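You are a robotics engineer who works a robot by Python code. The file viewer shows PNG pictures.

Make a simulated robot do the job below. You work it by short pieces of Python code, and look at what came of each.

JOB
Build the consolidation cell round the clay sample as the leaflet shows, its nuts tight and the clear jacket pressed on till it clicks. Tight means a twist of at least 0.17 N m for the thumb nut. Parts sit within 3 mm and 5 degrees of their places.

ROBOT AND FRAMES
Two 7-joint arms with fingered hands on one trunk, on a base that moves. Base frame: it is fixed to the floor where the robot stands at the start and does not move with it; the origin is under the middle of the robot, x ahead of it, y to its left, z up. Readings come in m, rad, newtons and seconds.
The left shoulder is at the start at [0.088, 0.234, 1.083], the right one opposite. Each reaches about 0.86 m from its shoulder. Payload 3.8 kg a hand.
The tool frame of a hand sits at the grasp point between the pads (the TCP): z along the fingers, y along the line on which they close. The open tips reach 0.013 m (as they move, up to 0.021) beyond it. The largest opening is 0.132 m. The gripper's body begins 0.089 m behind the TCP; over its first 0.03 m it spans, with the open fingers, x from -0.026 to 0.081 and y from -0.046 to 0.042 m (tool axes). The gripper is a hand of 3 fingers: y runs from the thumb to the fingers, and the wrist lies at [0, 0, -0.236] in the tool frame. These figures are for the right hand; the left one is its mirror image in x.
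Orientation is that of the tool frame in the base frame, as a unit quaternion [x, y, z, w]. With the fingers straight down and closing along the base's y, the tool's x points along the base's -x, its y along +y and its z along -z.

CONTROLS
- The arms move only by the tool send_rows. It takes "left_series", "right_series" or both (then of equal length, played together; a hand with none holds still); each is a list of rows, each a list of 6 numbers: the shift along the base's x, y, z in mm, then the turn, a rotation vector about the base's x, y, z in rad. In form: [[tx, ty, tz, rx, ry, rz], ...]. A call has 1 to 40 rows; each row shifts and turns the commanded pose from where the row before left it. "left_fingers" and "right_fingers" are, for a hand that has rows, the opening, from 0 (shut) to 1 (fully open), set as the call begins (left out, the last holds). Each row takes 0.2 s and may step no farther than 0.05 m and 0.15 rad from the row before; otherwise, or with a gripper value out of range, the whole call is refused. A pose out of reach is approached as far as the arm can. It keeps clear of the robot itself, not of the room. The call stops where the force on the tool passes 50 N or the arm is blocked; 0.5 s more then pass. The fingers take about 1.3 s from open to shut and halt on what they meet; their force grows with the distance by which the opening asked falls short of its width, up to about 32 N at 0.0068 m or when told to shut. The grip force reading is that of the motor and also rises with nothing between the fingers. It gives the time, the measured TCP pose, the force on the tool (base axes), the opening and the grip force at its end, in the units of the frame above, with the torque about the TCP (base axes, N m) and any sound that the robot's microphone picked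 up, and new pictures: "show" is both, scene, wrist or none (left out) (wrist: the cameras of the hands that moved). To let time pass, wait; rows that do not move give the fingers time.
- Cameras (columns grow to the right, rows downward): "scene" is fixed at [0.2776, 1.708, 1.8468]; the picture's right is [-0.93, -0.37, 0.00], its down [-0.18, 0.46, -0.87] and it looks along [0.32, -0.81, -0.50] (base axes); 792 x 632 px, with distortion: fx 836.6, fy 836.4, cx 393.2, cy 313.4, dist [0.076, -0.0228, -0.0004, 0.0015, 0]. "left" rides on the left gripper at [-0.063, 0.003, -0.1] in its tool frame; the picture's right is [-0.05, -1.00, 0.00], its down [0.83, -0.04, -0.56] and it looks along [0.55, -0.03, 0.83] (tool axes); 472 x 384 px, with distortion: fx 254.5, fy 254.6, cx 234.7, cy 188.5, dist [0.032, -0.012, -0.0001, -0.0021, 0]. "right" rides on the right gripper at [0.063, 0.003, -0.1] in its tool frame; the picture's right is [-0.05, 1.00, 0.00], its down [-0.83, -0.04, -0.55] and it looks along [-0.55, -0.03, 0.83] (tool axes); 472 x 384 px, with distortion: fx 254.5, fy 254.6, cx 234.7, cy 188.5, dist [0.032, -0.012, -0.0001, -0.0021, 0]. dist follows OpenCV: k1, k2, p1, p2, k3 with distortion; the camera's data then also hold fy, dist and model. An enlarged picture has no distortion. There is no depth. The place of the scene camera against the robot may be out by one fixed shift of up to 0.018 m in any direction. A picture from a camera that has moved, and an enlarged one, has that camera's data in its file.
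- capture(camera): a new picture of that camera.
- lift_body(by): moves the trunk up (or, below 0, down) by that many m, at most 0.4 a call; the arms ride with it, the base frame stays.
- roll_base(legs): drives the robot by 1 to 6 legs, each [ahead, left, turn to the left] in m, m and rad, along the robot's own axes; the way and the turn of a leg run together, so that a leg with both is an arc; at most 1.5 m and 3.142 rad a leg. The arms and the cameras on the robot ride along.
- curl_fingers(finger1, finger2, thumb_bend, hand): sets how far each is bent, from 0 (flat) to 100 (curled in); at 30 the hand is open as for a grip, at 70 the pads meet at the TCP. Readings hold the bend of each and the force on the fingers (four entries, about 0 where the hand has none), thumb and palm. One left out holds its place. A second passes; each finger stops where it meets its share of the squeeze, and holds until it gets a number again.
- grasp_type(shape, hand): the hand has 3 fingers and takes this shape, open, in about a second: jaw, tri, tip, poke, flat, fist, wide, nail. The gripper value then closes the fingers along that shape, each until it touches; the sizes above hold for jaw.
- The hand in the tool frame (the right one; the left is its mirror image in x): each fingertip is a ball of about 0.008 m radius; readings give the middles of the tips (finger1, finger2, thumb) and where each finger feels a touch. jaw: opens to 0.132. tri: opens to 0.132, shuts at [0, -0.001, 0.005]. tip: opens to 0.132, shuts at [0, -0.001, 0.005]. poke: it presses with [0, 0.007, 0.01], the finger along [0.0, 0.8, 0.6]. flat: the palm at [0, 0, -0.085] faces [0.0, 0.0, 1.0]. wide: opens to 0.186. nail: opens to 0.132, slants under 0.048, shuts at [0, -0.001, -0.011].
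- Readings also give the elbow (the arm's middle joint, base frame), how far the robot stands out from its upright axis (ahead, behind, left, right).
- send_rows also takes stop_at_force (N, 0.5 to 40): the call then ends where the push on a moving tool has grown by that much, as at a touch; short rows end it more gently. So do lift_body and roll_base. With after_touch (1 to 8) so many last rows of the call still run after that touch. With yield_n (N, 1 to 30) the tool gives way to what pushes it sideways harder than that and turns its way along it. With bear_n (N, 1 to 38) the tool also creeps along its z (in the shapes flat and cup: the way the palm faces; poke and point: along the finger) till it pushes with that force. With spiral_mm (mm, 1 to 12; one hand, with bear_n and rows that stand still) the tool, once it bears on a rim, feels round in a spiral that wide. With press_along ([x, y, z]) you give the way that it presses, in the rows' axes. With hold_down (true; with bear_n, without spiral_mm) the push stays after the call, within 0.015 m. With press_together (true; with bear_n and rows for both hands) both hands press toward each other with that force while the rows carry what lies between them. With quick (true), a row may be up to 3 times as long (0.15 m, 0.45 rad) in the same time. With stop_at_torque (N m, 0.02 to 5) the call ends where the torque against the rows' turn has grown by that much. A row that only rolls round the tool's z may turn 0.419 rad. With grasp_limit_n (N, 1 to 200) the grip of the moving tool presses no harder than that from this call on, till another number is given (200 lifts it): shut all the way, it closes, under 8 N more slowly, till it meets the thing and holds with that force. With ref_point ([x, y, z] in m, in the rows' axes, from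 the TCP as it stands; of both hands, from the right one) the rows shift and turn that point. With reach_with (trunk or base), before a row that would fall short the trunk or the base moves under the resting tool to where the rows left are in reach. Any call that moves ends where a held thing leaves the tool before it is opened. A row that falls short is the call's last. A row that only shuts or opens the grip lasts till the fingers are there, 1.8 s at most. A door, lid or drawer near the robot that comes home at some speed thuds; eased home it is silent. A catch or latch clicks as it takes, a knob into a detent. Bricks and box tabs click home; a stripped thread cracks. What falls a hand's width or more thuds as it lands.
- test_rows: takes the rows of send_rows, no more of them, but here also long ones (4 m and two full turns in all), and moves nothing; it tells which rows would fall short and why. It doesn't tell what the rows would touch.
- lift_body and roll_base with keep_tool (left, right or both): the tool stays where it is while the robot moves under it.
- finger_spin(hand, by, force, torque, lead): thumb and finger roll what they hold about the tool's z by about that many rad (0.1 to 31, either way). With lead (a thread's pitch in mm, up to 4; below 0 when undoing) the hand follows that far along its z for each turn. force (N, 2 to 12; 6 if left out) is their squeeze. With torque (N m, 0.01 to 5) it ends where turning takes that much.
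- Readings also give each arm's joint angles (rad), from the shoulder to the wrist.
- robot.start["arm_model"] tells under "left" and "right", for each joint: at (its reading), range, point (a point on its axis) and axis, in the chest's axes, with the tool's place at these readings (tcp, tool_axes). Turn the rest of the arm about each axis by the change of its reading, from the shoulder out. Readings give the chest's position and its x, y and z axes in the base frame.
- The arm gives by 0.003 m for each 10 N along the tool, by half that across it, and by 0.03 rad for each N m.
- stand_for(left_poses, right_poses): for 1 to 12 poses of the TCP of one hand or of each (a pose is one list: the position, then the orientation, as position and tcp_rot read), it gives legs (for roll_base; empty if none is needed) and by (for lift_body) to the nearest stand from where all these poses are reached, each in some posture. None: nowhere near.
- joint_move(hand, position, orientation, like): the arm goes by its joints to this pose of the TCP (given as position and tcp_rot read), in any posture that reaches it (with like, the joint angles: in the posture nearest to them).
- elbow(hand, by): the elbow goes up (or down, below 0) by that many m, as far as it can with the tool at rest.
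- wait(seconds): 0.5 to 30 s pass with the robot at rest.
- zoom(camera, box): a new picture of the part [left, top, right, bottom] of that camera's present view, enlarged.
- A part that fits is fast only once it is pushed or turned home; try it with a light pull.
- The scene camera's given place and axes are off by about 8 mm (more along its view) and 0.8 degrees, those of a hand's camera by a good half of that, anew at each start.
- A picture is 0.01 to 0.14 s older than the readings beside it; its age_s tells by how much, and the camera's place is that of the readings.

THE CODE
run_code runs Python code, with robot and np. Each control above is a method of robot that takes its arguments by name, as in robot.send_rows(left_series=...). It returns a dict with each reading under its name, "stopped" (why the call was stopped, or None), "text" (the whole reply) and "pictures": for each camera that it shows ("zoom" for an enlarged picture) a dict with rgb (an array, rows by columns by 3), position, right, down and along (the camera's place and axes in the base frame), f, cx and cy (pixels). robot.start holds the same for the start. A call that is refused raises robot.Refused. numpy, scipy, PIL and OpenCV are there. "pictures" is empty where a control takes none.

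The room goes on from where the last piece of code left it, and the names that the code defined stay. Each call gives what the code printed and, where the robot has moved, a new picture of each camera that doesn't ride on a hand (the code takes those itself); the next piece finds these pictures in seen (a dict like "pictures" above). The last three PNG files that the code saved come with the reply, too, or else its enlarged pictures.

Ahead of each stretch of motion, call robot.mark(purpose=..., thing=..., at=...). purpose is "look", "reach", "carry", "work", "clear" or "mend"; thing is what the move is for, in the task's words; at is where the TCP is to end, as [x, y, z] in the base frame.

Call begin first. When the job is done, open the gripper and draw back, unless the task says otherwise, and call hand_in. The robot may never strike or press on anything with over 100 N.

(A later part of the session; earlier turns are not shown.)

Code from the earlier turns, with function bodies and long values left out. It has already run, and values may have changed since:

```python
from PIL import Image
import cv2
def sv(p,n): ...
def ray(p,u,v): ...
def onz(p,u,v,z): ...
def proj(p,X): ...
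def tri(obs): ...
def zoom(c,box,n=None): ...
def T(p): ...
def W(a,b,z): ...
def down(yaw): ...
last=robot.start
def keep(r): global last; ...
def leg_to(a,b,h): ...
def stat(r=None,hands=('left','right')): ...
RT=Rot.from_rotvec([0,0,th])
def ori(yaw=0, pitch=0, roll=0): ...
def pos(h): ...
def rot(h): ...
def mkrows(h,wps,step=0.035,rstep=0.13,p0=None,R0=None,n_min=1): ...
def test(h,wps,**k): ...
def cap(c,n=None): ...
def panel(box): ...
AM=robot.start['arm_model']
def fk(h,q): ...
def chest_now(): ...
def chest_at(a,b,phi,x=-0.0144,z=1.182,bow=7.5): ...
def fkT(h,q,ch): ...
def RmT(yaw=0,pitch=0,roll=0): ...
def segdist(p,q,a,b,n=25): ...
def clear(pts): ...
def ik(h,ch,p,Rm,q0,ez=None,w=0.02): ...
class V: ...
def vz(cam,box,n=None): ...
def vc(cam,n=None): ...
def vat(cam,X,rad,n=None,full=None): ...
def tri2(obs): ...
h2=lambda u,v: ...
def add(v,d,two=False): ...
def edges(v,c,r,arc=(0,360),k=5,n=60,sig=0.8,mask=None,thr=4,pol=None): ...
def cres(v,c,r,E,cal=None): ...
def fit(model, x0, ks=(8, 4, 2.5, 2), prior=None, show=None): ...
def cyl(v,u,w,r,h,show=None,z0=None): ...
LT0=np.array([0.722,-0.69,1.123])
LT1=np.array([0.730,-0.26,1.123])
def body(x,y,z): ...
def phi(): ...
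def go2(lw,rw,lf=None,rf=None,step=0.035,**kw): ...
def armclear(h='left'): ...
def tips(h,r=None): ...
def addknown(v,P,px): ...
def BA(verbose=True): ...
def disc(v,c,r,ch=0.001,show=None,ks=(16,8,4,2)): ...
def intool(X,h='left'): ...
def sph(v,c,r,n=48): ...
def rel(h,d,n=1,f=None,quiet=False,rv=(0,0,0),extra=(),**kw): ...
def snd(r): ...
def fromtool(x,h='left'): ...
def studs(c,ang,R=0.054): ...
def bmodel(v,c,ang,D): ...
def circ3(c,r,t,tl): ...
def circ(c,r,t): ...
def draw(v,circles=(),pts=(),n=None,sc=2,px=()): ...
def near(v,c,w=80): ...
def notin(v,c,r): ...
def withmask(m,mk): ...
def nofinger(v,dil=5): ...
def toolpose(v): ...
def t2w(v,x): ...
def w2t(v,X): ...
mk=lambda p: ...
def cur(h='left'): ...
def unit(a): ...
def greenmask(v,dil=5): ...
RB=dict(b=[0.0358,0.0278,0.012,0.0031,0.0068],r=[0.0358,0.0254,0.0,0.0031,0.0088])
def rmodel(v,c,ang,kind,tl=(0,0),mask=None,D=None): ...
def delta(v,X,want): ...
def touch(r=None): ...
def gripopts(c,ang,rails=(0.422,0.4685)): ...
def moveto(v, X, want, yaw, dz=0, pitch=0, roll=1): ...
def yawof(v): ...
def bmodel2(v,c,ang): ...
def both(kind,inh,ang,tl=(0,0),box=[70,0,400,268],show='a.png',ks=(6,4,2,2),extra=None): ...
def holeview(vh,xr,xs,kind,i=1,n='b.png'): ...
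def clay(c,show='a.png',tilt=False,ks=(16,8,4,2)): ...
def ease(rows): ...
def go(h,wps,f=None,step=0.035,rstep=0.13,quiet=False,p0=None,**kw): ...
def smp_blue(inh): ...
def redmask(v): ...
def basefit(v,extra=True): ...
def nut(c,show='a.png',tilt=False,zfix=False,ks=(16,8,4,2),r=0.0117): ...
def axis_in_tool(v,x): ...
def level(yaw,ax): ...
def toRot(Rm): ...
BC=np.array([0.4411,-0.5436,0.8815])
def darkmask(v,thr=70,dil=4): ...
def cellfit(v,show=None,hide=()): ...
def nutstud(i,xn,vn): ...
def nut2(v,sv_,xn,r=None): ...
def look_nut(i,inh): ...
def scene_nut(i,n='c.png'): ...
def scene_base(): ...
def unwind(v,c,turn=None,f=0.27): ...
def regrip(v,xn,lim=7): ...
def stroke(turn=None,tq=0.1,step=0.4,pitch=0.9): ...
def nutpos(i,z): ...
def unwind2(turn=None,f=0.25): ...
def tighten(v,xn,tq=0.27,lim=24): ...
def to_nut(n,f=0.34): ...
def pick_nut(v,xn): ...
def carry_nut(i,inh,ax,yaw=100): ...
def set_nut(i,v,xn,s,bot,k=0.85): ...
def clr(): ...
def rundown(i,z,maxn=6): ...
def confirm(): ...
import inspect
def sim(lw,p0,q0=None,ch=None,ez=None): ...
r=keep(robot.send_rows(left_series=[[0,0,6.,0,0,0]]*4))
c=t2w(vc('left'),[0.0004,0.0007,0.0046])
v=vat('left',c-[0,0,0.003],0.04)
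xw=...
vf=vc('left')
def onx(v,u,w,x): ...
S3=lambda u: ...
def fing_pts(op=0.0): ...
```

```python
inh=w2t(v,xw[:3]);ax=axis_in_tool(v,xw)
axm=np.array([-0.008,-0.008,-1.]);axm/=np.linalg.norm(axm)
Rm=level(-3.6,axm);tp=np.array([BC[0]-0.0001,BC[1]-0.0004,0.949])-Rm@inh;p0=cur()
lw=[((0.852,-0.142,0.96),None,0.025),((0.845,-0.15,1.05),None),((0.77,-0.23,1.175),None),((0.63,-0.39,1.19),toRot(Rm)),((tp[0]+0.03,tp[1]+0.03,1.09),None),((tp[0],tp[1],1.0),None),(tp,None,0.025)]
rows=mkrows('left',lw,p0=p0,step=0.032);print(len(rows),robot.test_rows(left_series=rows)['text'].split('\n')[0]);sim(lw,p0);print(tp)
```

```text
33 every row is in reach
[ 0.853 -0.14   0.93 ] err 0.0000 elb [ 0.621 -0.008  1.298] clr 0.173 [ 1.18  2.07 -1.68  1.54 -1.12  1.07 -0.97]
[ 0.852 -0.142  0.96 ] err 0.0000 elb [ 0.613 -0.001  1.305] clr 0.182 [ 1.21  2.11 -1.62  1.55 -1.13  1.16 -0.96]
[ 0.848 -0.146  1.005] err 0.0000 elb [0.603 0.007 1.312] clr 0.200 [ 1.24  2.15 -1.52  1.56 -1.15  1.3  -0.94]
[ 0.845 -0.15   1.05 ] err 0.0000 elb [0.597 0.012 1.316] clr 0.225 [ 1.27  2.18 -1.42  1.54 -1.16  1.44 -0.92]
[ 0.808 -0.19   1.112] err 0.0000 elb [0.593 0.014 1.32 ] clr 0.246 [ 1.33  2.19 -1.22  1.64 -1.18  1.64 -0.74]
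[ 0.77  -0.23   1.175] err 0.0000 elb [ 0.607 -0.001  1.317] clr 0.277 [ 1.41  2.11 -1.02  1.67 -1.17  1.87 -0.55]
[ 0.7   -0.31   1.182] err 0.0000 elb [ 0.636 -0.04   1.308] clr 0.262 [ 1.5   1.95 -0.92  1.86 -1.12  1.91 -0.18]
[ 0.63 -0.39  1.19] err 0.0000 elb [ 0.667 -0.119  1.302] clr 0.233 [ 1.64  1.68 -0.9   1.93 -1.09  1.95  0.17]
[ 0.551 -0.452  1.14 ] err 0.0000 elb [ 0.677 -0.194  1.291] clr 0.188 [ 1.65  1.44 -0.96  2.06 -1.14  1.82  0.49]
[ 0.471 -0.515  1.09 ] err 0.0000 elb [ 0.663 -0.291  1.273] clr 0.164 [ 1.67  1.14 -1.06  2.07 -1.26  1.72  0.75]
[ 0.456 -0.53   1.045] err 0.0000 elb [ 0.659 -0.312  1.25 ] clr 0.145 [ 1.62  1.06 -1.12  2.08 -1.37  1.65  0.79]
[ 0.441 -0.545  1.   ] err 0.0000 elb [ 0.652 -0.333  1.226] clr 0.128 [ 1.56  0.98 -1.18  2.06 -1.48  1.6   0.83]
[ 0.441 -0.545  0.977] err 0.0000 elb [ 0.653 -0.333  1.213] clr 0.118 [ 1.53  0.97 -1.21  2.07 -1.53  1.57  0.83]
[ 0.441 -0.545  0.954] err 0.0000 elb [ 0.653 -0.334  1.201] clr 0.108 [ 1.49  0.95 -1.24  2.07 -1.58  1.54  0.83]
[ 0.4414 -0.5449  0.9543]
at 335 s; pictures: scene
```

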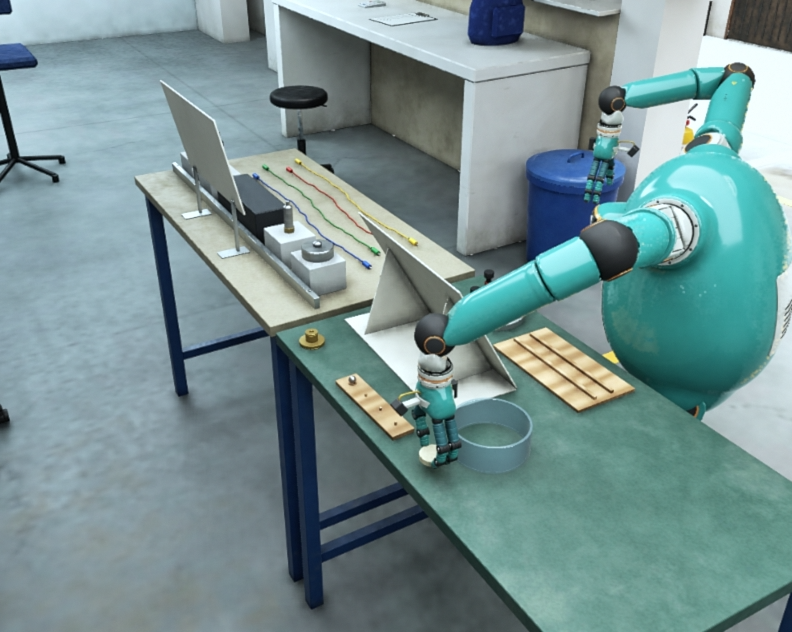

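```python
go('left',lw,p0=p0,step=0.032);armclear();touch()
def stonefit(v,c,show=None,ks=(8,4,2)):
    x=fit(lambda x:[(v,(x[0],x[1],x[2]-0.001,x[3],x[4]),0.0247,dict(n=120,mask=nofinger(v)))],list(c)+[0,0],ks=ks,show=show);print('in tool',w2t(v,x[:3]),axis_in_tool(v,x));return x
vf=vc('left');Image.fromarray(cv2.resize(vf.rgb,None,fx=3,fy=3,interpolation=cv2.INTER_CUBIC)).save('b.png')
v=vat('left',[BC[0],BC[1],0.925],0.06,full=vf)
xw=stonefit(v,t2w(v,inh),'a.png')
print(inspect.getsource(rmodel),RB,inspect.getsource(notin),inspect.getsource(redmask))
```

```text
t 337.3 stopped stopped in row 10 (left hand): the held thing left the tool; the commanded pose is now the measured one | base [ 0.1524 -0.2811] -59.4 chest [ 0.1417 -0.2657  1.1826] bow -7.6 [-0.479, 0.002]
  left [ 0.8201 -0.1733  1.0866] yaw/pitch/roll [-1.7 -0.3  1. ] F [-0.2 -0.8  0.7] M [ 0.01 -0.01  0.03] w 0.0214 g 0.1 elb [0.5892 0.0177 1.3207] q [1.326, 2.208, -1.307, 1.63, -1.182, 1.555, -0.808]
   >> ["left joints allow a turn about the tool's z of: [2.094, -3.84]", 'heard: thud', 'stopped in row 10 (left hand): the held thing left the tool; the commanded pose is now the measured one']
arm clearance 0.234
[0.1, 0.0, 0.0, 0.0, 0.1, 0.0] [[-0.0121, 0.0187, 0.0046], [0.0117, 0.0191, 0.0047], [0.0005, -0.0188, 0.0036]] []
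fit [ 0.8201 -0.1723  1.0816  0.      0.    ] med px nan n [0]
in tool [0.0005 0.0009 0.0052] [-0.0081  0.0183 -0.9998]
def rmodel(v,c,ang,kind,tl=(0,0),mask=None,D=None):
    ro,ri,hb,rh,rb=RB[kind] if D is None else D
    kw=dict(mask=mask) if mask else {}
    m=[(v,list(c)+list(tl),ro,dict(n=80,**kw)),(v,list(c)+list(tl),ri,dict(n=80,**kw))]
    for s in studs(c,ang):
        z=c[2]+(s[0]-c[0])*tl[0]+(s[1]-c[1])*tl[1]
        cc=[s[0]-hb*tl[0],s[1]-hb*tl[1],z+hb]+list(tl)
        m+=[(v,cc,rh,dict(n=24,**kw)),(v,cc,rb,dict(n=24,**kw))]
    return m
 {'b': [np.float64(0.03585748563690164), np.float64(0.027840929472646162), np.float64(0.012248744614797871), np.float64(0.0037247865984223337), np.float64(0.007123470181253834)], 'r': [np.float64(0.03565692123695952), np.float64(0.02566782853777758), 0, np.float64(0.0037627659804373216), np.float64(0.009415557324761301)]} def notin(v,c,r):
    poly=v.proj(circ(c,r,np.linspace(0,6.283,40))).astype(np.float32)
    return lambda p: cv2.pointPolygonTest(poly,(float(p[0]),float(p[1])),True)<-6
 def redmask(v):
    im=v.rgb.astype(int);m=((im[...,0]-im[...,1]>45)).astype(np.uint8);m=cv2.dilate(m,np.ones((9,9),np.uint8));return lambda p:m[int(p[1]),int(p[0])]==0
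at 338 s; pictures: scene, b.png, a.png
```

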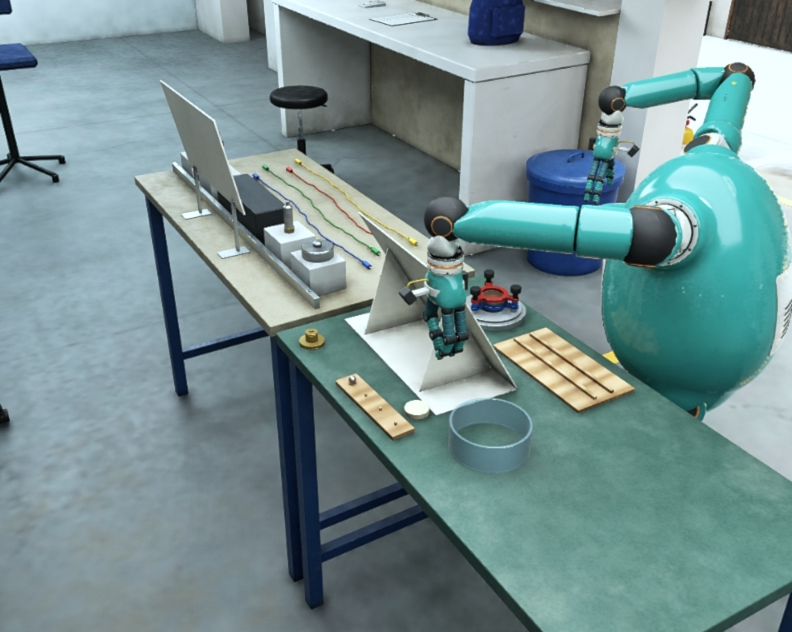

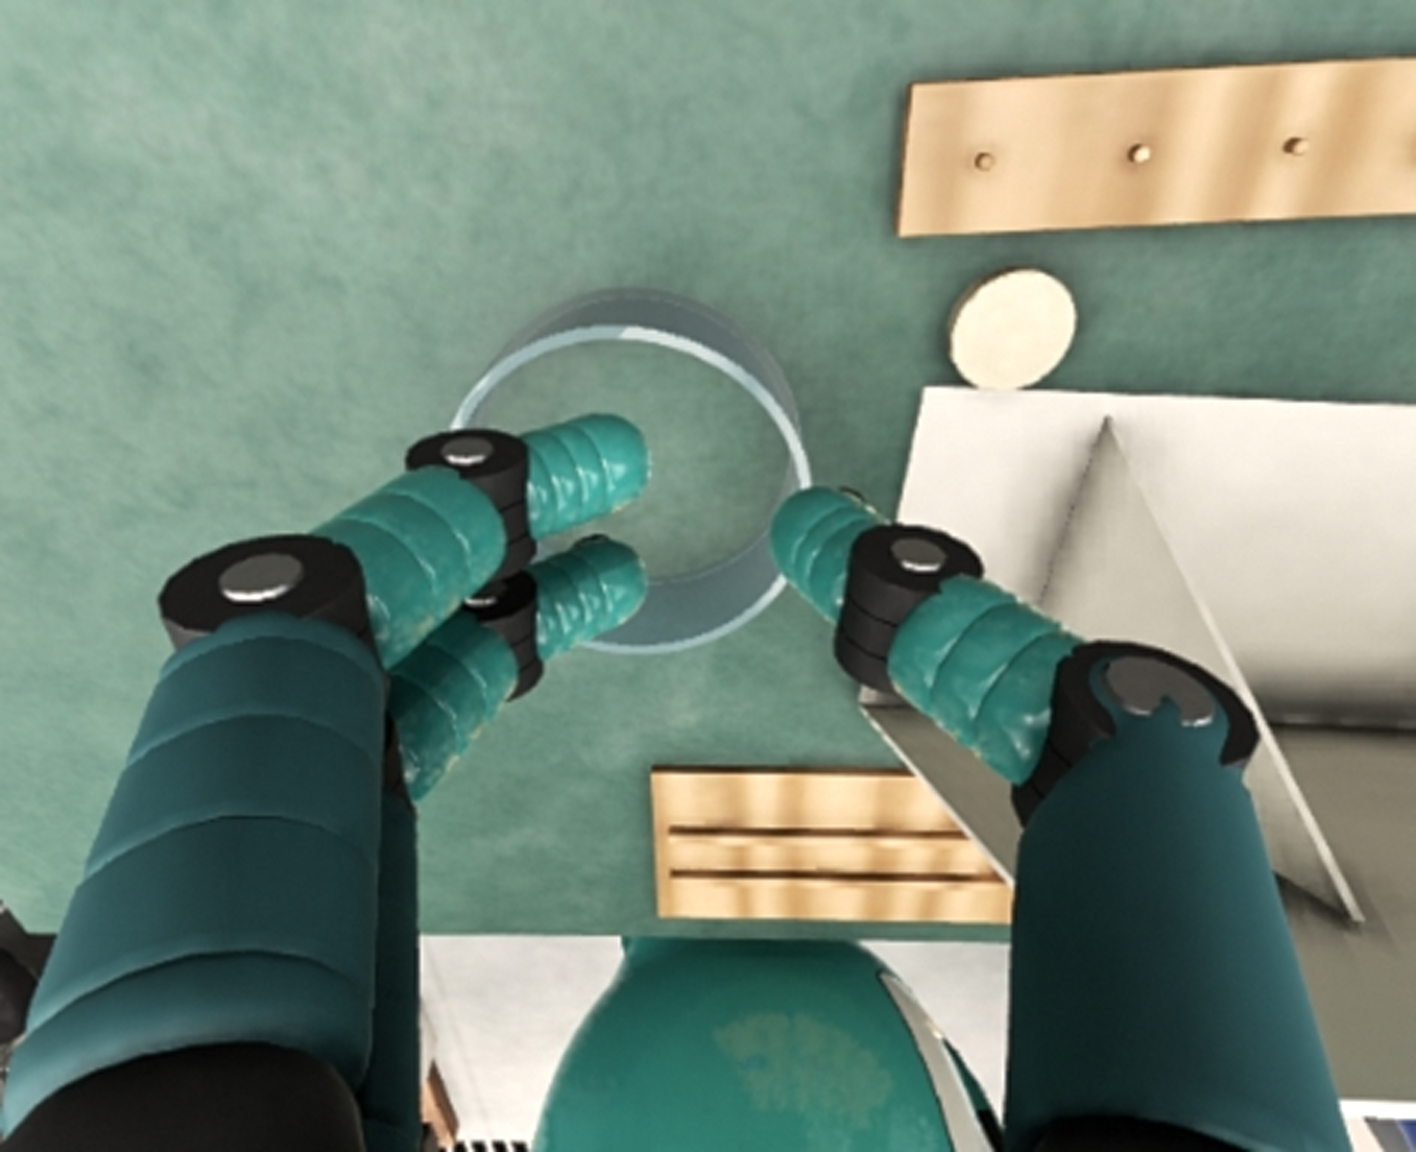

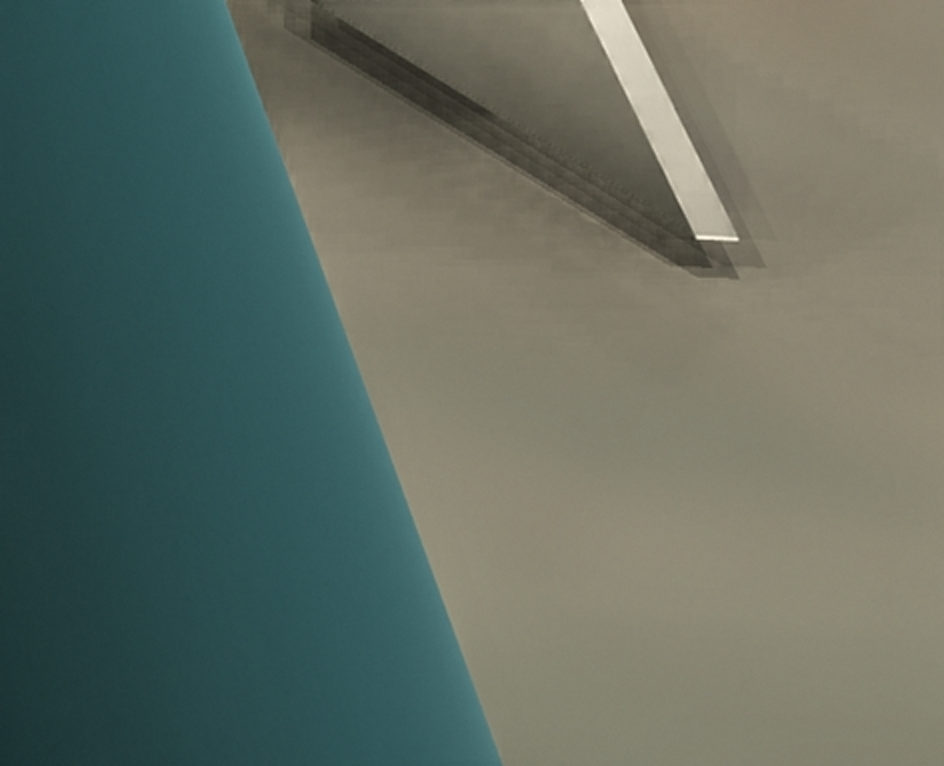

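```python
c=vf.onz(S3(1012),S3(328),0.8705);print(c)
v=vat('left',c,0.06,full=vf)
xw=stonefit(v,c,'a.png',ks=(12,8,4,2))
x2=fit(lambda x:[(v,(x[0],x[1],0.8695),x[2],dict(n=120))],[c[0],c[1],0.0247],ks=(8,4,2))
vat('scene',c,0.05,'b.png');vat('scene',[0.82,-0.3,0.87],0.16,'c.png')
for nm,u,w,z in (('leaf corner',924,387,0.8625),('leaf edge',1400,404,0.8625),('strut foot',1107,418,0.8625),('board corner',899,236,0.870),('board edge',1400,215,0.870),('peg',984,161,0.876),('strut top',1360,920,1.03)):
    print(nm,vf.onz(S3(u),S3(w),z).round(4))
```

```text
[ 0.7959 -0.2949  0.8705]
fit [ 0.7932 -0.2959  0.8717  0.0034  0.0031] med px 0.06 n [110]
in tool [ 0.025  -0.1274  0.2127] [-0.0048  0.015  -0.9999]
fit [ 0.7929 -0.2964  0.0248] med px 0.07 n [110]
leaf corner [ 0.7672 -0.2656  0.8625]
leaf edge [ 0.7639 -0.4743  0.8625]
strut foot [ 0.7546 -0.3499  0.8625]
board corner [ 0.83  -0.243  0.87 ]
board edge [ 0.8403 -0.4297  0.87  ]
peg [ 0.8566 -0.2683  0.876 ]
strut top [ 0.6395 -0.4014  1.03  ]
at 338 s; pictures: a.png, b.png, c.png
```

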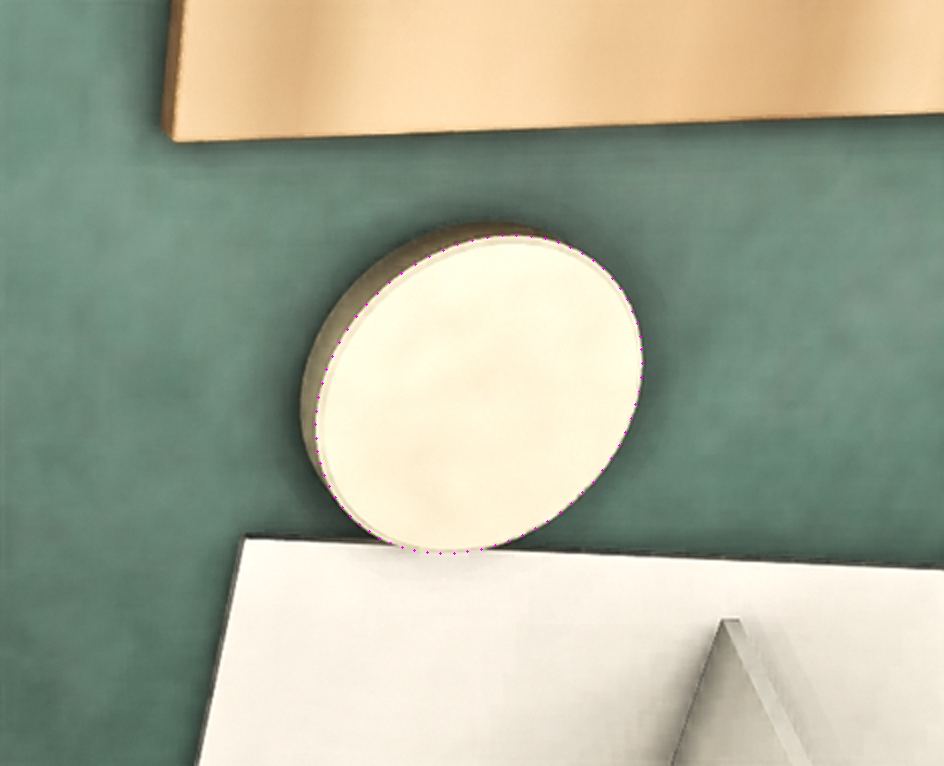

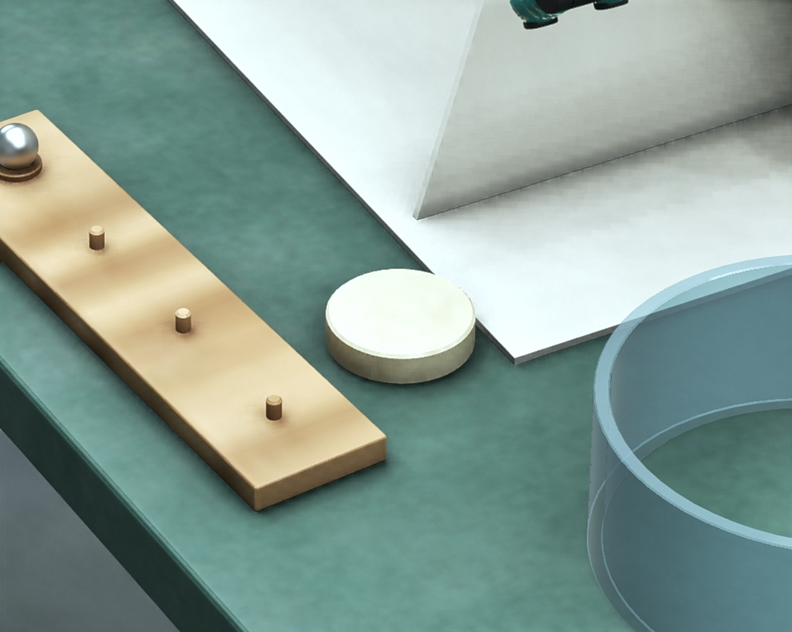

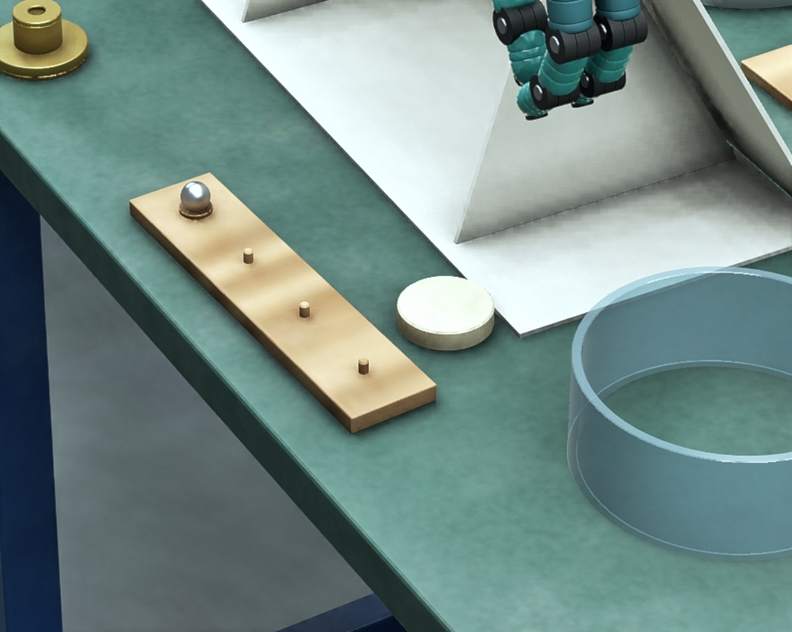

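```python
print(LT0,LT1)
q0=np.array(last['left_joint angles']);ch=chest_now()
for yaw,pit in ((-2,0),(-2,3)):
  for ez in (None,1.24,1.28,1.32,1.36,1.40):
    q,e,pts=ik('left',ch,np.array([0.793,-0.296,0.875]),RmT(yaw,pit,1),q0,ez=ez)
    print(yaw,pit,ez,'err %.4f'%e,'elb',pts[3].round(3),'wr',pts[5].round(3),'clr %.3f'%clear(pts),q.round(2))
print(AM['left']['range'])
vs=vat('scene',[0.80,-0.17,1.25],0.16,'a.png')
p,R,pts=fkT('left',q0,ch);print(pts.round(3))
o,_=vs.pose();print('mm/px at wrist',np.linalg.norm(pts[5]-o)/vs.f*1000)
```

```text
[ 0.722 -0.69   1.123] [ 0.73  -0.26   1.123]
-2 0 None err 0.0000 elb [ 0.666 -0.071  1.256] wr [ 0.793 -0.3    1.111] clr 0.042 [ 1.11  1.8  -1.46  1.73 -1.37  1.06 -0.43]
-2 0 1.24 err 0.0000 elb [ 0.666 -0.062  1.24 ] wr [ 0.793 -0.3    1.111] clr 0.041 [ 0.7   1.78 -0.99  1.72 -1.41  1.12 -0.41]
-2 0 1.28 err 0.0000 elb [ 0.666 -0.088  1.28 ] wr [ 0.793 -0.3    1.111] clr 0.043 [ 1.77  1.77 -2.22  1.71 -1.31  0.96 -0.45]
-2 0 1.32 err 0.0000 elb [ 0.665 -0.104  1.297] wr [ 0.793 -0.3    1.111] clr 0.045 [ 2.05  1.71 -2.57  1.7  -1.24  0.88 -0.49]
-2 0 1.36 err 0.0000 elb [ 0.665 -0.104  1.297] wr [ 0.793 -0.3    1.111] clr 0.045 [ 2.05  1.71 -2.57  1.7  -1.24  0.88 -0.49]
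-2 0 1.4 err 0.0000 elb [ 0.665 -0.104  1.297] wr [ 0.793 -0.3    1.111] clr 0.045 [ 2.05  1.71 -2.57  1.7  -1.24  0.88 -0.49]
-2 3 None err 0.0000 elb [ 0.668 -0.075  1.253] wr [ 0.805 -0.301  1.111] clr 0.050 [ 1.11  1.78 -1.46  1.67 -1.3   1.09 -0.49]
-2 3 1.24 err 0.0000 elb [ 0.668 -0.068  1.24 ] wr [ 0.805 -0.301  1.111] clr 0.049 [ 0.81  1.77 -1.11  1.67 -1.33  1.14 -0.48]
-2 3 1.28 err 0.0000 elb [ 0.668 -0.096  1.28 ] wr [ 0.805 -0.301  1.111] clr 0.052 [ 1.78  1.75 -2.24  1.66 -1.21  0.98 -0.54]
-2 3 1.32 err 0.0000 elb [ 0.667 -0.112  1.297] wr [ 0.805 -0.301  1.111] clr 0.054 [ 2.03  1.69 -2.57  1.65 -1.13  0.9  -0.58]
-2 3 1.36 err 0.0000 elb [ 0.667 -0.112  1.297] wr [ 0.805 -0.301  1.111] clr 0.054 [ 2.03  1.69 -2.57  1.65 -1.13  0.9  -0.58]
-2 3 1.4 err 0.0000 elb [ 0.667 -0.112  1.297] wr [ 0.805 -0.301  1.111] clr 0.054 [ 2.03  1.69 -2.57  1.65 -1.13  0.9  -0.58]
[[-1.15192, 2.96706], [-0.40143, 2.56563], [-2.56563, 2.56563], [0.03491, 2.51327], [-2.86234, 2.86234], [-2.00713, 2.00713], [-3.00197, 3.00197]]
[[ 0.302 -0.195  1.18 ]
 [ 0.368 -0.181  1.192]
 [ 0.428 -0.115  1.23 ]
 [ 0.59   0.018  1.319]
 [ 0.676 -0.032  1.328]
 [ 0.818 -0.176  1.324]
 [ 0.818 -0.175  1.269]]
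mm/px at wrist 0.49524480994579373
at 338 s; pictures: a.png
```

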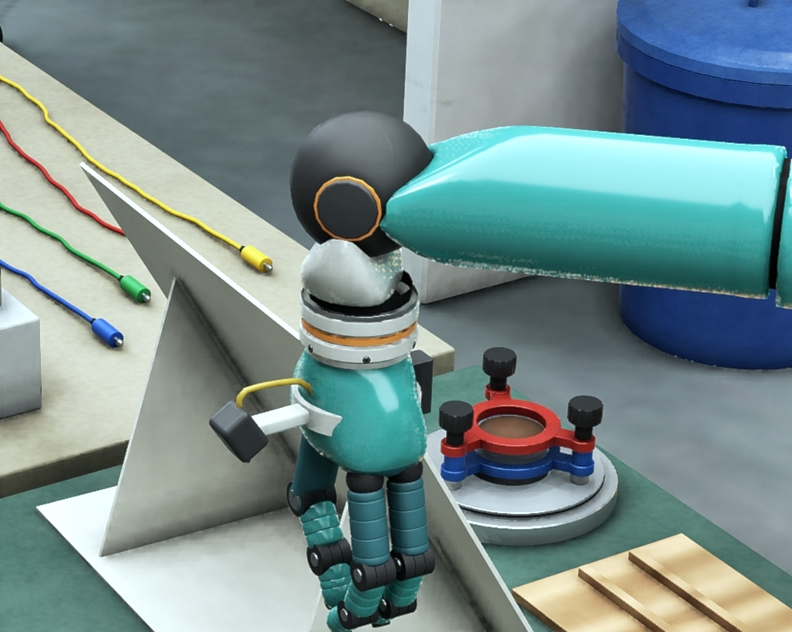

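```python
for b in (-0.281,-0.2,-0.12,-0.04,0.04,0.12):
  for phi in (-59.4,-75,-90):
    ch=chest_at(0.152,b,phi)
    out=[]
    for ez in (None,1.30):
        q,e,pts=ik('left',ch,np.array([0.793,-0.296,0.875]),RmT(-2,0,1),q0,ez=ez)
        out.append('err %.4f elb %s clr %.3f q %s'%(e,pts[3].round(3),clear(pts),q.round(1)))
    print(b,phi,' | '.join(out))
print({k:last[k] for k in last if 'stand' in k})
```

```text
-0.281 -59.4 err 0.0000 elb [ 0.668 -0.071  1.257] clr 0.042 q [ 1.1  1.8 -1.5  1.7 -1.4  1.1 -0.4] | err 0.0000 elb [ 0.667 -0.102  1.296] clr 0.045 q [ 2.   1.7 -2.6  1.7 -1.3  0.9 -0.5]
-0.281 -75 err 0.0000 elb [ 0.663 -0.121  1.312] clr 0.047 q [ 1.1  2.2 -1.8  1.9 -1.2  0.8 -0.5] | err 0.0000 elb [ 0.662 -0.109  1.3  ] clr 0.045 q [ 1.3  2.2 -2.   1.9 -1.3  0.9 -0.5]
-0.281 -90 err 0.0000 elb [ 0.639 -0.136  1.308] clr 0.042 q [ 1.4  2.6 -2.2  1.9 -1.3  0.8 -0.7] | err 0.0000 elb [ 0.638 -0.133  1.304] clr 0.042 q [ 1.4  2.6 -2.2  1.9 -1.3  0.9 -0.6]
-0.2 -59.4 err 0.0000 elb [ 0.688 -0.045  1.227] clr 0.045 q [ 1.2  1.6 -1.4  1.6 -1.4  1.2 -0.3] | err 0.0000 elb [ 0.677 -0.099  1.3  ] clr 0.048 q [ 2.   1.5 -2.5  1.6 -1.1  0.9 -0.4]
-0.2 -75 err 0.0000 elb [ 0.687 -0.084  1.288] clr 0.048 q [ 1.1  2.  -1.6  1.8 -1.3  0.9 -0.4] | err 0.0000 elb [ 0.685 -0.095  1.3  ] clr 0.049 q [ 0.4  2.  -1.   1.8 -1.2  0.9 -0.4]
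-0.2 -90 err 0.0000 elb [ 0.669 -0.129  1.324] clr 0.049 q [ 1.2  2.3 -2.   1.9 -1.2  0.8 -0.5] | err 0.0000 elb [ 0.669 -0.104  1.3  ] clr 0.046 q [ 1.4  2.4 -2.1  1.9 -1.3  0.9 -0.5]
-0.12 -59.4 err 0.0000 elb [ 0.694 -0.033  1.203] clr 0.046 q [ 1.3  1.4 -1.4  1.4 -1.4  1.3 -0.3] | err 0.0000 elb [ 0.666 -0.106  1.3  ] clr 0.046 q [ 1.9  1.2 -2.5  1.4 -0.8  0.8 -0.5]
-0.12 -75 err 0.0000 elb [ 0.705 -0.054  1.257] clr 0.050 q [ 1.1  1.8 -1.5  1.6 -1.3  1.1 -0.3] | err 0.0000 elb [ 0.697 -0.083  1.293] clr 0.050 q [ 2.   1.7 -2.6  1.6 -1.2  0.9 -0.3]
-0.12 -90 err 0.0000 elb [ 0.688 -0.103  1.31 ] clr 0.050 q [ 1.1  2.2 -1.8  1.8 -1.1  0.8 -0.4] | err 0.0000 elb [ 0.69  -0.092  1.3  ] clr 0.050 q [ 1.3  2.2 -2.   1.8 -1.2  0.9 -0.4]
-0.04 -59.4 err 0.0000 elb [ 0.682 -0.033  1.185] clr 0.043 q [ 1.4  1.1 -1.4  1.1 -1.4  1.3 -0.3] | err 0.0000 elb [ 0.642 -0.102  1.276] clr 0.039 q [ 1.9  0.9 -2.6  1.1 -0.5  0.9 -0.6]
-0.04 -75 err 0.0000 elb [ 0.71  -0.036  1.224] clr 0.049 q [ 1.2  1.6 -1.4  1.4 -1.3  1.2 -0.2] | err 0.0000 elb [ 0.683 -0.093  1.297] clr 0.048 q [ 1.9  1.4 -2.6  1.4 -0.9  0.9 -0.4]
-0.04 -90 err 0.0000 elb [ 0.701 -0.073  1.283] clr 0.050 q [ 1.   2.  -1.6  1.6 -1.2  0.9 -0.3] | err 0.0000 elb [ 0.691 -0.092  1.3  ] clr 0.050 q [-0.2  2.  -0.5  1.6 -1.   0.8 -0.4]
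0.04 -59.4 err 0.0000 elb [ 0.629 -0.055  1.164] clr 0.031 q [ 1.5  0.8 -1.5  0.5 -1.4  1.4 -0.5] | err 0.0001 elb [ 0.606 -0.085  1.204] clr 0.024 q [ 1.7  0.7 -2.6  0.5 -0.3  1.2 -0.7]
0.04 -75 err 0.0000 elb [ 0.695 -0.03   1.196] clr 0.046 q [ 1.3  1.3 -1.4  1.1 -1.4  1.3 -0.3] | err 0.0000 elb [ 0.656 -0.091  1.275] clr 0.041 q [ 1.8  1.2 -2.6  1.1 -0.6  0.9 -0.5]
0.04 -90 err 0.0000 elb [ 0.704 -0.049  1.246] clr 0.049 q [ 1.1  1.8 -1.5  1.4 -1.2  1.1 -0.3] | err 0.0000 elb [ 0.685 -0.082  1.286] clr 0.048 q [ 1.9  1.7 -2.6  1.4 -0.9  0.9 -0.4]
0.12 -59.4 err 0.0393 elb [ 0.574 -0.032  1.153] clr 0.024 q [ 1.5  0.5 -1.5  0.2 -1.3  1.3 -0.6] | err 0.0393 elb [ 0.574 -0.032  1.153] clr 0.024 q [ 1.5  0.5 -1.6  0.2 -1.3  1.3 -0.6]
0.12 -75 err 0.0000 elb [ 0.638 -0.05   1.165] clr 0.033 q [ 1.4  1.  -1.4  0.5 -1.3  1.4 -0.5] | err 0.0001 elb [ 0.614 -0.078  1.201] clr 0.026 q [ 1.6  0.9 -2.6  0.5 -0.3  1.2 -0.7]
0.12 -90 err 0.0000 elb [ 0.687 -0.037  1.206] clr 0.044 q [ 1.1  1.5 -1.4  1.  -1.2  1.2 -0.3] | err 0.0000 elb [ 0.651 -0.086  1.264] clr 0.039 q [ 1.8  1.4 -2.6  1.  -0.6  1.  -0.6]
{'stands out': [0.349, 0.28, 0.712, 0.621]}
at 338 s; pictures: none, as the robot has not moved
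```

```python
XS=np.array([0.793,-0.296,0.8705])
p0=cur()
lw=[((0.815,-0.25,1.03),ori(-2,6,1)),((0.80,-0.294,0.96),None),((0.7975,-0.296,0.915),None,0.025)]
rows=mkrows('left',lw,p0=p0);print(len(rows),robot.test_rows(left_series=rows)['text'].split('\n')[0]);sim(lw+[((0.7935,-0.296,0.875),None),((0.802,-0.262,0.875),ori(-2,0,1))],p0)
robot.mark(purpose='mend',thing='top porous stone',at=list(W(0.7935,-0.296,0.875)))
go('left',lw,p0=p0,f=0.48);armclear()
vf=vc('left','b.png');v=vat('left',XS,0.045,full=vf)
xw=fit(lambda x:[(v,(x[0],x[1],x[2]-0.001),0.0247,dict(n=90,mask=nofinger(v)))],XS,ks=(16,8,4,2),show='a.png');print(w2t(v,xw))
vat('scene',[0.77,-0.25,1.1],0.14,'c.png')
```

```text
8 every row is in reach
[ 0.818 -0.212  1.058] err 0.0000 elb [ 0.616 -0.007  1.308] clr 0.200 [ 1.31  2.09 -1.32  1.61 -1.17  1.53 -0.74]
[ 0.815 -0.25   1.03 ] err 0.0000 elb [ 0.639 -0.035  1.294] clr 0.171 [ 1.3   1.97 -1.33  1.56 -1.16  1.52 -0.69]
[ 0.808 -0.272  0.995] err 0.0000 elb [ 0.648 -0.048  1.285] clr 0.138 [ 1.27  1.92 -1.36  1.6  -1.17  1.43 -0.63]
[ 0.8   -0.294  0.96 ] err 0.0000 elb [ 0.658 -0.063  1.274] clr 0.107 [ 1.24  1.85 -1.39  1.62 -1.2   1.34 -0.57]
[ 0.799 -0.295  0.938] err 0.0000 elb [ 0.662 -0.067  1.268] clr 0.092 [ 1.21  1.83 -1.41  1.62 -1.21  1.29 -0.57]
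[ 0.798 -0.296  0.915] err 0.0000 elb [ 0.665 -0.072  1.262] clr 0.078 [ 1.17  1.81 -1.44  1.62 -1.22  1.23 -0.57]
[ 0.796 -0.296  0.895] err 0.0000 elb [ 0.668 -0.076  1.256] clr 0.066 [ 1.15  1.78 -1.45  1.62 -1.22  1.18 -0.56]
[ 0.794 -0.296  0.875] err 0.0000 elb [ 0.671 -0.081  1.249] clr 0.057 [ 1.12  1.76 -1.47  1.61 -1.23  1.13 -0.56]
[ 0.798 -0.279  0.875] err 0.0000 elb [ 0.664 -0.067  1.258] clr 0.057 [ 1.1   1.81 -1.48  1.67 -1.28  1.07 -0.54]
[ 0.802 -0.262  0.875] err 0.0000 elb [ 0.657 -0.055  1.266] clr 0.058 [ 1.08  1.86 -1.5   1.72 -1.33  1.01 -0.52]
t 340.2 stopped None | base [ 0.1524 -0.2811] -59.4 chest [ 0.1414 -0.266   1.1826] bow -7.6 [-0.479, 0.002]
  left [ 0.7968 -0.2939  0.9153] yaw/pitch/roll [-1.9  5.9  1.2] F [0.6 0.1 0.6] M [ 0.02 -0.01  0.  ] w 0.0627 g 0.0 elb [ 0.6631 -0.0724  1.2587] q [1.129, 1.813, -1.382, 1.628, -1.225, 1.236, -0.555]
   >> ["left joints allow a turn about the tool's z of: [2.443, -3.491]"]
arm clearance 0.077
fit [ 0.7933 -0.295   0.8731] med px 0.08 n [84]
[-0.0001 -0.0009  0.0442]
at 340 s; pictures: scene, b.png, a.png, c.png
```

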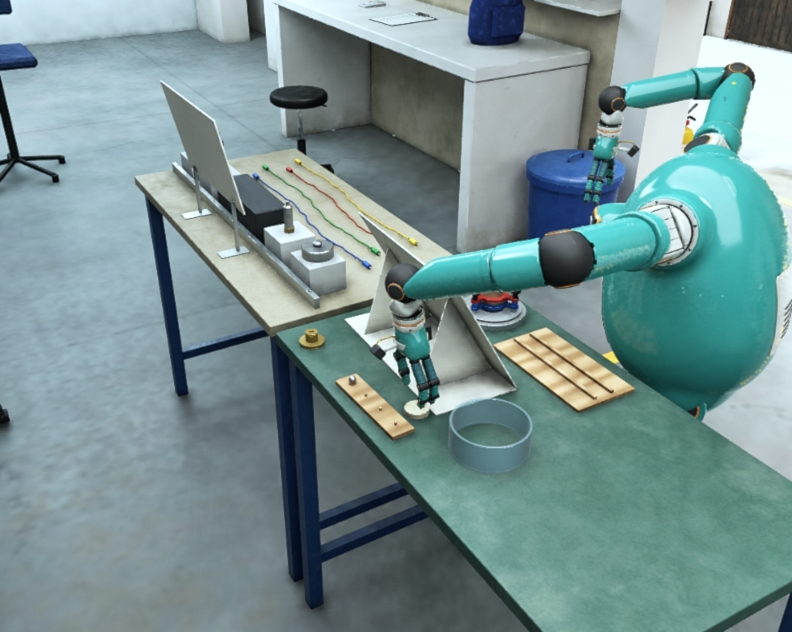

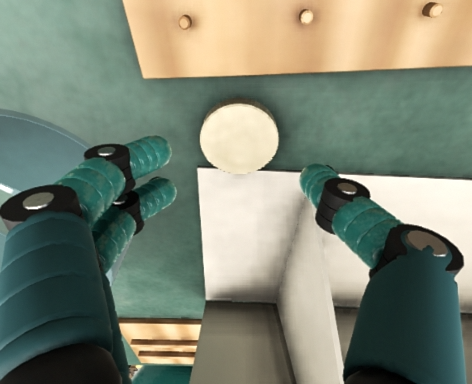

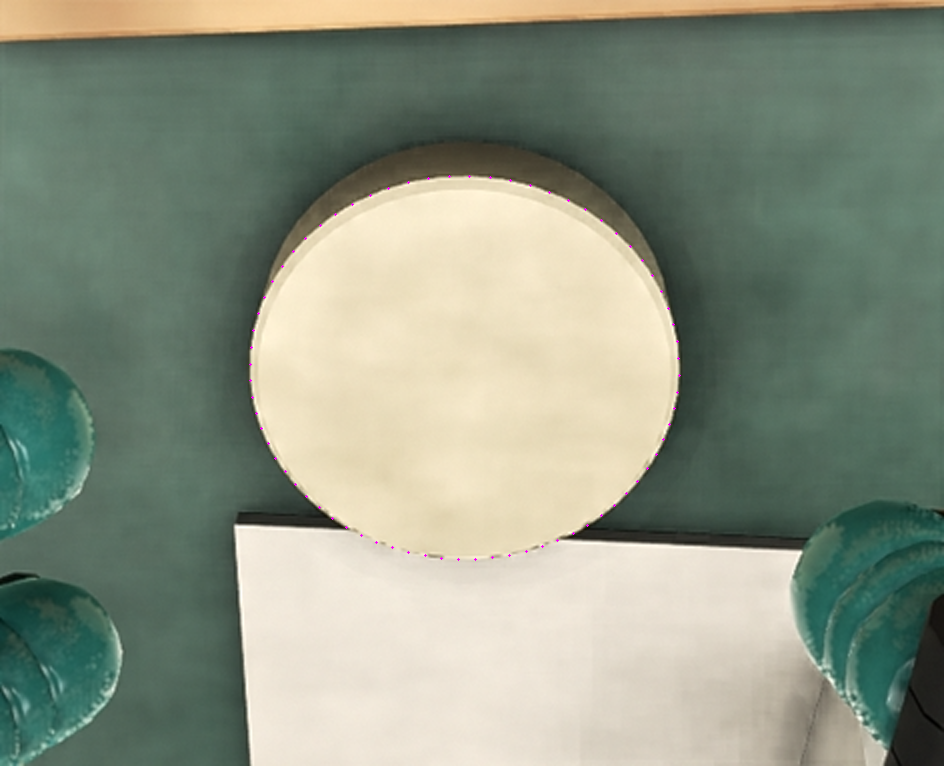

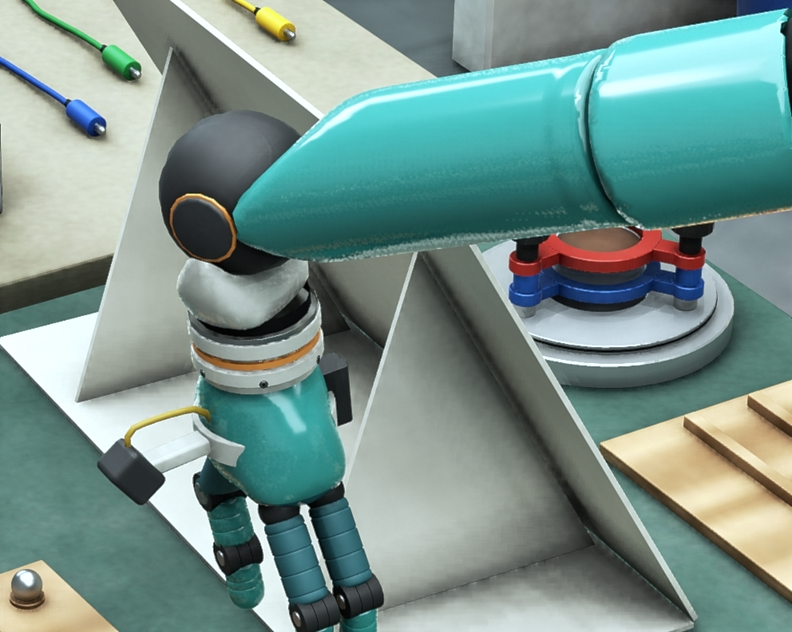

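```python
RS=0.025
def stone3(v,c,show=None,ks=(8,4,2)):
    x=fit(lambda x:[(v,(x[0],x[1],x[2]-0.001),RS,dict(n=120,mask=nofinger(v)))],list(c[:3]),ks=ks,show=show);print('in tool',w2t(v,x[:3]));return x
xw=stone3(v,xw)
d=delta(v,xw,[0,0.0005,0.0045]);print(d)
rel('left',(d[0],d[1],d[2]+0.014),n=2,f=0.45,extra=[(0,0,-0.006),(0,0,-0.003)]);armclear()
r=rel('left',(0,0,-0.009),n=6,stop_at_force=2);touch();armclear()
v=vat('left',xw,0.045);xw=stone3(v,xw,'a.png')
```

```text
fit [ 0.7924 -0.295   0.8713] med px 0.08 n [113]
in tool [ 0.0006 -0.001   0.046 ]
[-0.0048 -0.0005 -0.0412]
t 341.2 stopped None | base [ 0.1524 -0.2811] -59.4 chest [ 0.1415 -0.2661  1.1826] bow -7.6 [-0.479, 0.002]
  left [ 0.7933 -0.2961  0.88  ] yaw/pitch/roll [-1.9  5.9  1.2] F [-0.5  0.1 -0.4] M [-0.   -0.01  0.03] w 0.0589 g 0.0 elb [ 0.6707 -0.08    1.2452] q [1.075, 1.766, -1.405, 1.621, -1.246, 1.15, -0.541]
   >> ["left joints allow a turn about the tool's z of: [2.443, -3.491]"]
arm clearance 0.057
t 342.6 stopped stopped in row 4 (left hand): the force on the tool changed by as much as was asked; the commanded pose now lies on the row's line, as far along as the tool got | base [ 0.1524 -0.2811] -59.4 chest [ 0.1414 -0.266   1.1826] bow -7.6 [-0.479, 0.002]
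  left [ 0.7938 -0.2949  0.8752] yaw/pitch/roll [-1.9  5.8  1. ] F [0.3 0.9 0.9] M [-0.01  0.    0.01] w 0.059 g 0.1 elb [ 0.6713 -0.08    1.2456] q [1.066, 1.765, -1.407, 1.621, -1.248, 1.138, -0.543]
   >> ["left joints allow a turn about the tool's z of: [2.443, -3.491]", "stopped in row 4 (left hand): the force on the tool changed by as much as was asked; the commanded pose now lies on the row's line, as far along as the tool got"]
[0.0, 0.1, 0.0, 0.0, 0.4, 0.0] [[-0.0118, 0.0375, 0.0049], [0.012, 0.0375, 0.0054], [0.0001, -0.0396, 0.004]] ['left_touch: [-, -, [-0.0047, -0.0431, 0.0137]]']
arm clearance 0.056
fit [ 0.793  -0.2963  0.8717] med px 0.09 n [118]
in tool [0.0007 0.0008 0.0045]
at 343 s; pictures: scene, a.png
```

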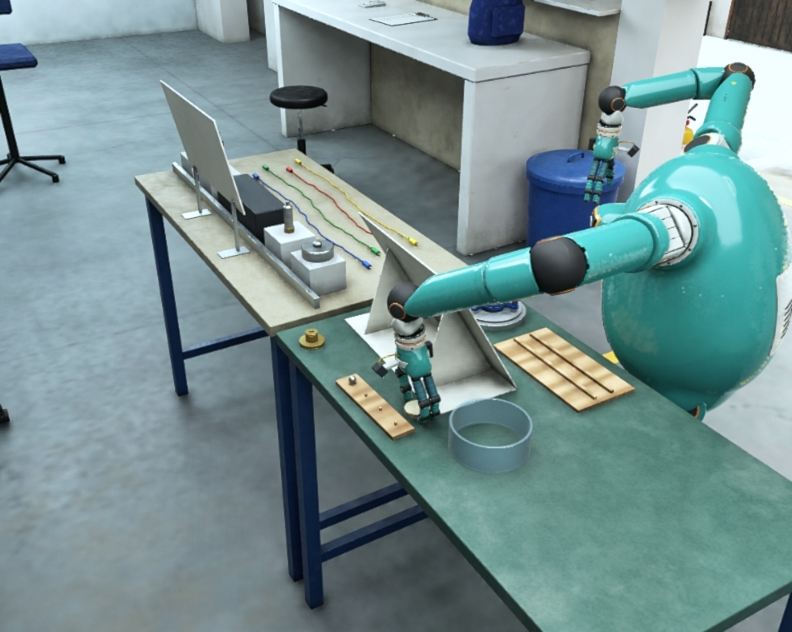

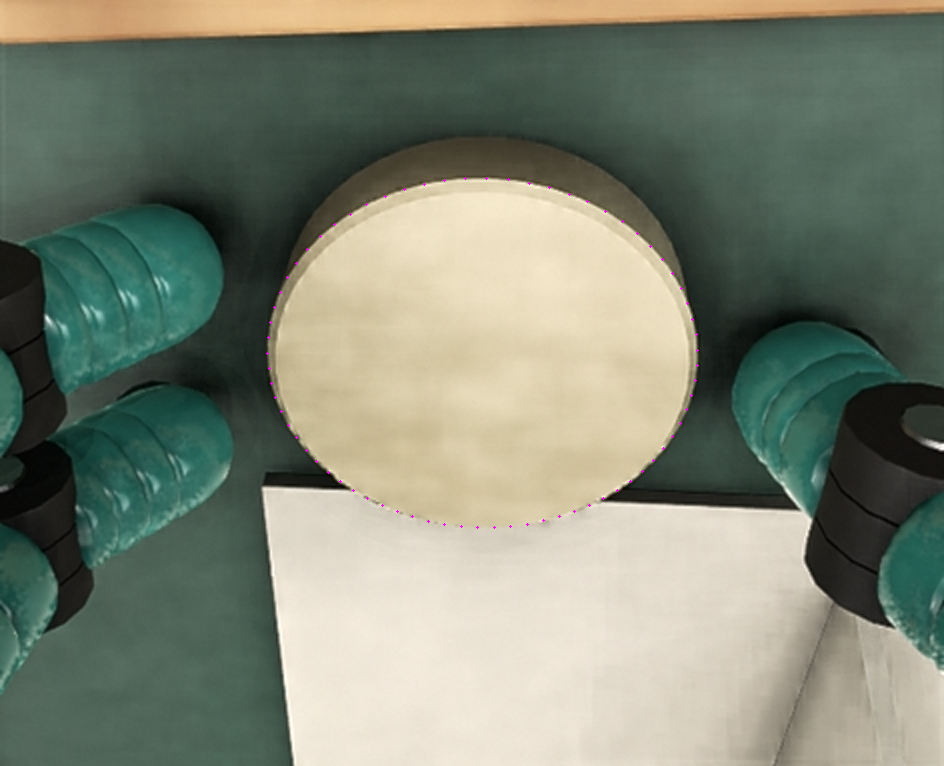

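```python
r=keep(robot.send_rows(left_series=[[0.]*6],left_fingers=0.0,grasp_limit_n=4,bear_n=2));stat(r,('left',));touch()
Rn=ori(-2,0,0.7);rv=RT.inv().apply((Rn*rot('left').inv()).as_rotvec())
rv=T((Rn*rot('left').inv()).as_rotvec());print(rv)
row=lambda k:[float(x) for x in list(W(0.008,0.035,0)*1000*k)+list(W(*rv)*k)]
r=keep(robot.send_rows(left_series=[row(k) for k in (0.1,0.16,0.18,0.18,0.18,0.13,0.07,0,0)],bear_n=3));stat(r,('left',));snd(r);touch();armclear()
c=t2w(vc('left'),[0.0,0.0008,0.0045]);v=vat('left',c,0.045);xw=stone3(v,c,'a.png')
```

```text
t 344.1 stopped None | base [ 0.1524 -0.2811] -59.4 chest [ 0.1413 -0.266   1.1826] bow -7.6 [-0.479, 0.002]
  left [ 0.7938 -0.2948  0.8751] yaw/pitch/roll [-1.8  5.8  1.3] F [-0.1 -0.3  1.2] M [ 0.02 -0.05 -0.02] w 0.0439 g 4.0 elb [ 0.6713 -0.08    1.2456] q [1.066, 1.763, -1.407, 1.621, -1.25, 1.14, -0.541]
[3.0, 1.5, 0.1, 0.0, 4.5, 0.0] [[-0.0118, 0.0303, 0.0052], [0.0125, 0.0293, 0.0059], [0.0003, -0.0296, 0.0036]] ['left_touch: [[-0.012, 0.0253, 0.008], [0.0085, 0.0235, 0.0066], [0.0003, -0.0254, 0.0063]]']
[-0.0135 -0.1015 -0.0037]
t 346.1 stopped None | base [ 0.1524 -0.2811] -59.4 chest [ 0.1418 -0.2663  1.1823] bow -7.6 [-0.479, 0.002]
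  left [ 0.801  -0.2618  0.8731] yaw/pitch/roll [-2.4  0.4  0.2] F [-0.6 -1.9  2.5] M [-0.06  0.03  0.01] w 0.0439 g 4.2 elb [ 0.6586 -0.053   1.2669] q [1.011, 1.873, -1.429, 1.726, -1.307, 1.004, -0.543]
   >> ["left joints allow a turn about the tool's z of: [2.443, -3.491]"]
[1.9, 1.5, 0.0, 0.0, 4.9, 0.0] [[-0.0118, 0.0303, 0.0052], [0.0125, 0.0293, 0.0059], [0.0005, -0.0312, 0.004]] ['left_touch: [[-0.0078, 0.0236, 0.0049], [0.0097, 0.0229, 0.0054], [0.0, -0.0258, 0.0062]]']
arm clearance 0.060
fit [ 0.7997 -0.2604  0.8707] med px 0.08 n [94]
in tool [0.0006 0.0014 0.0037]
at 346 s; pictures: scene, a.png
```

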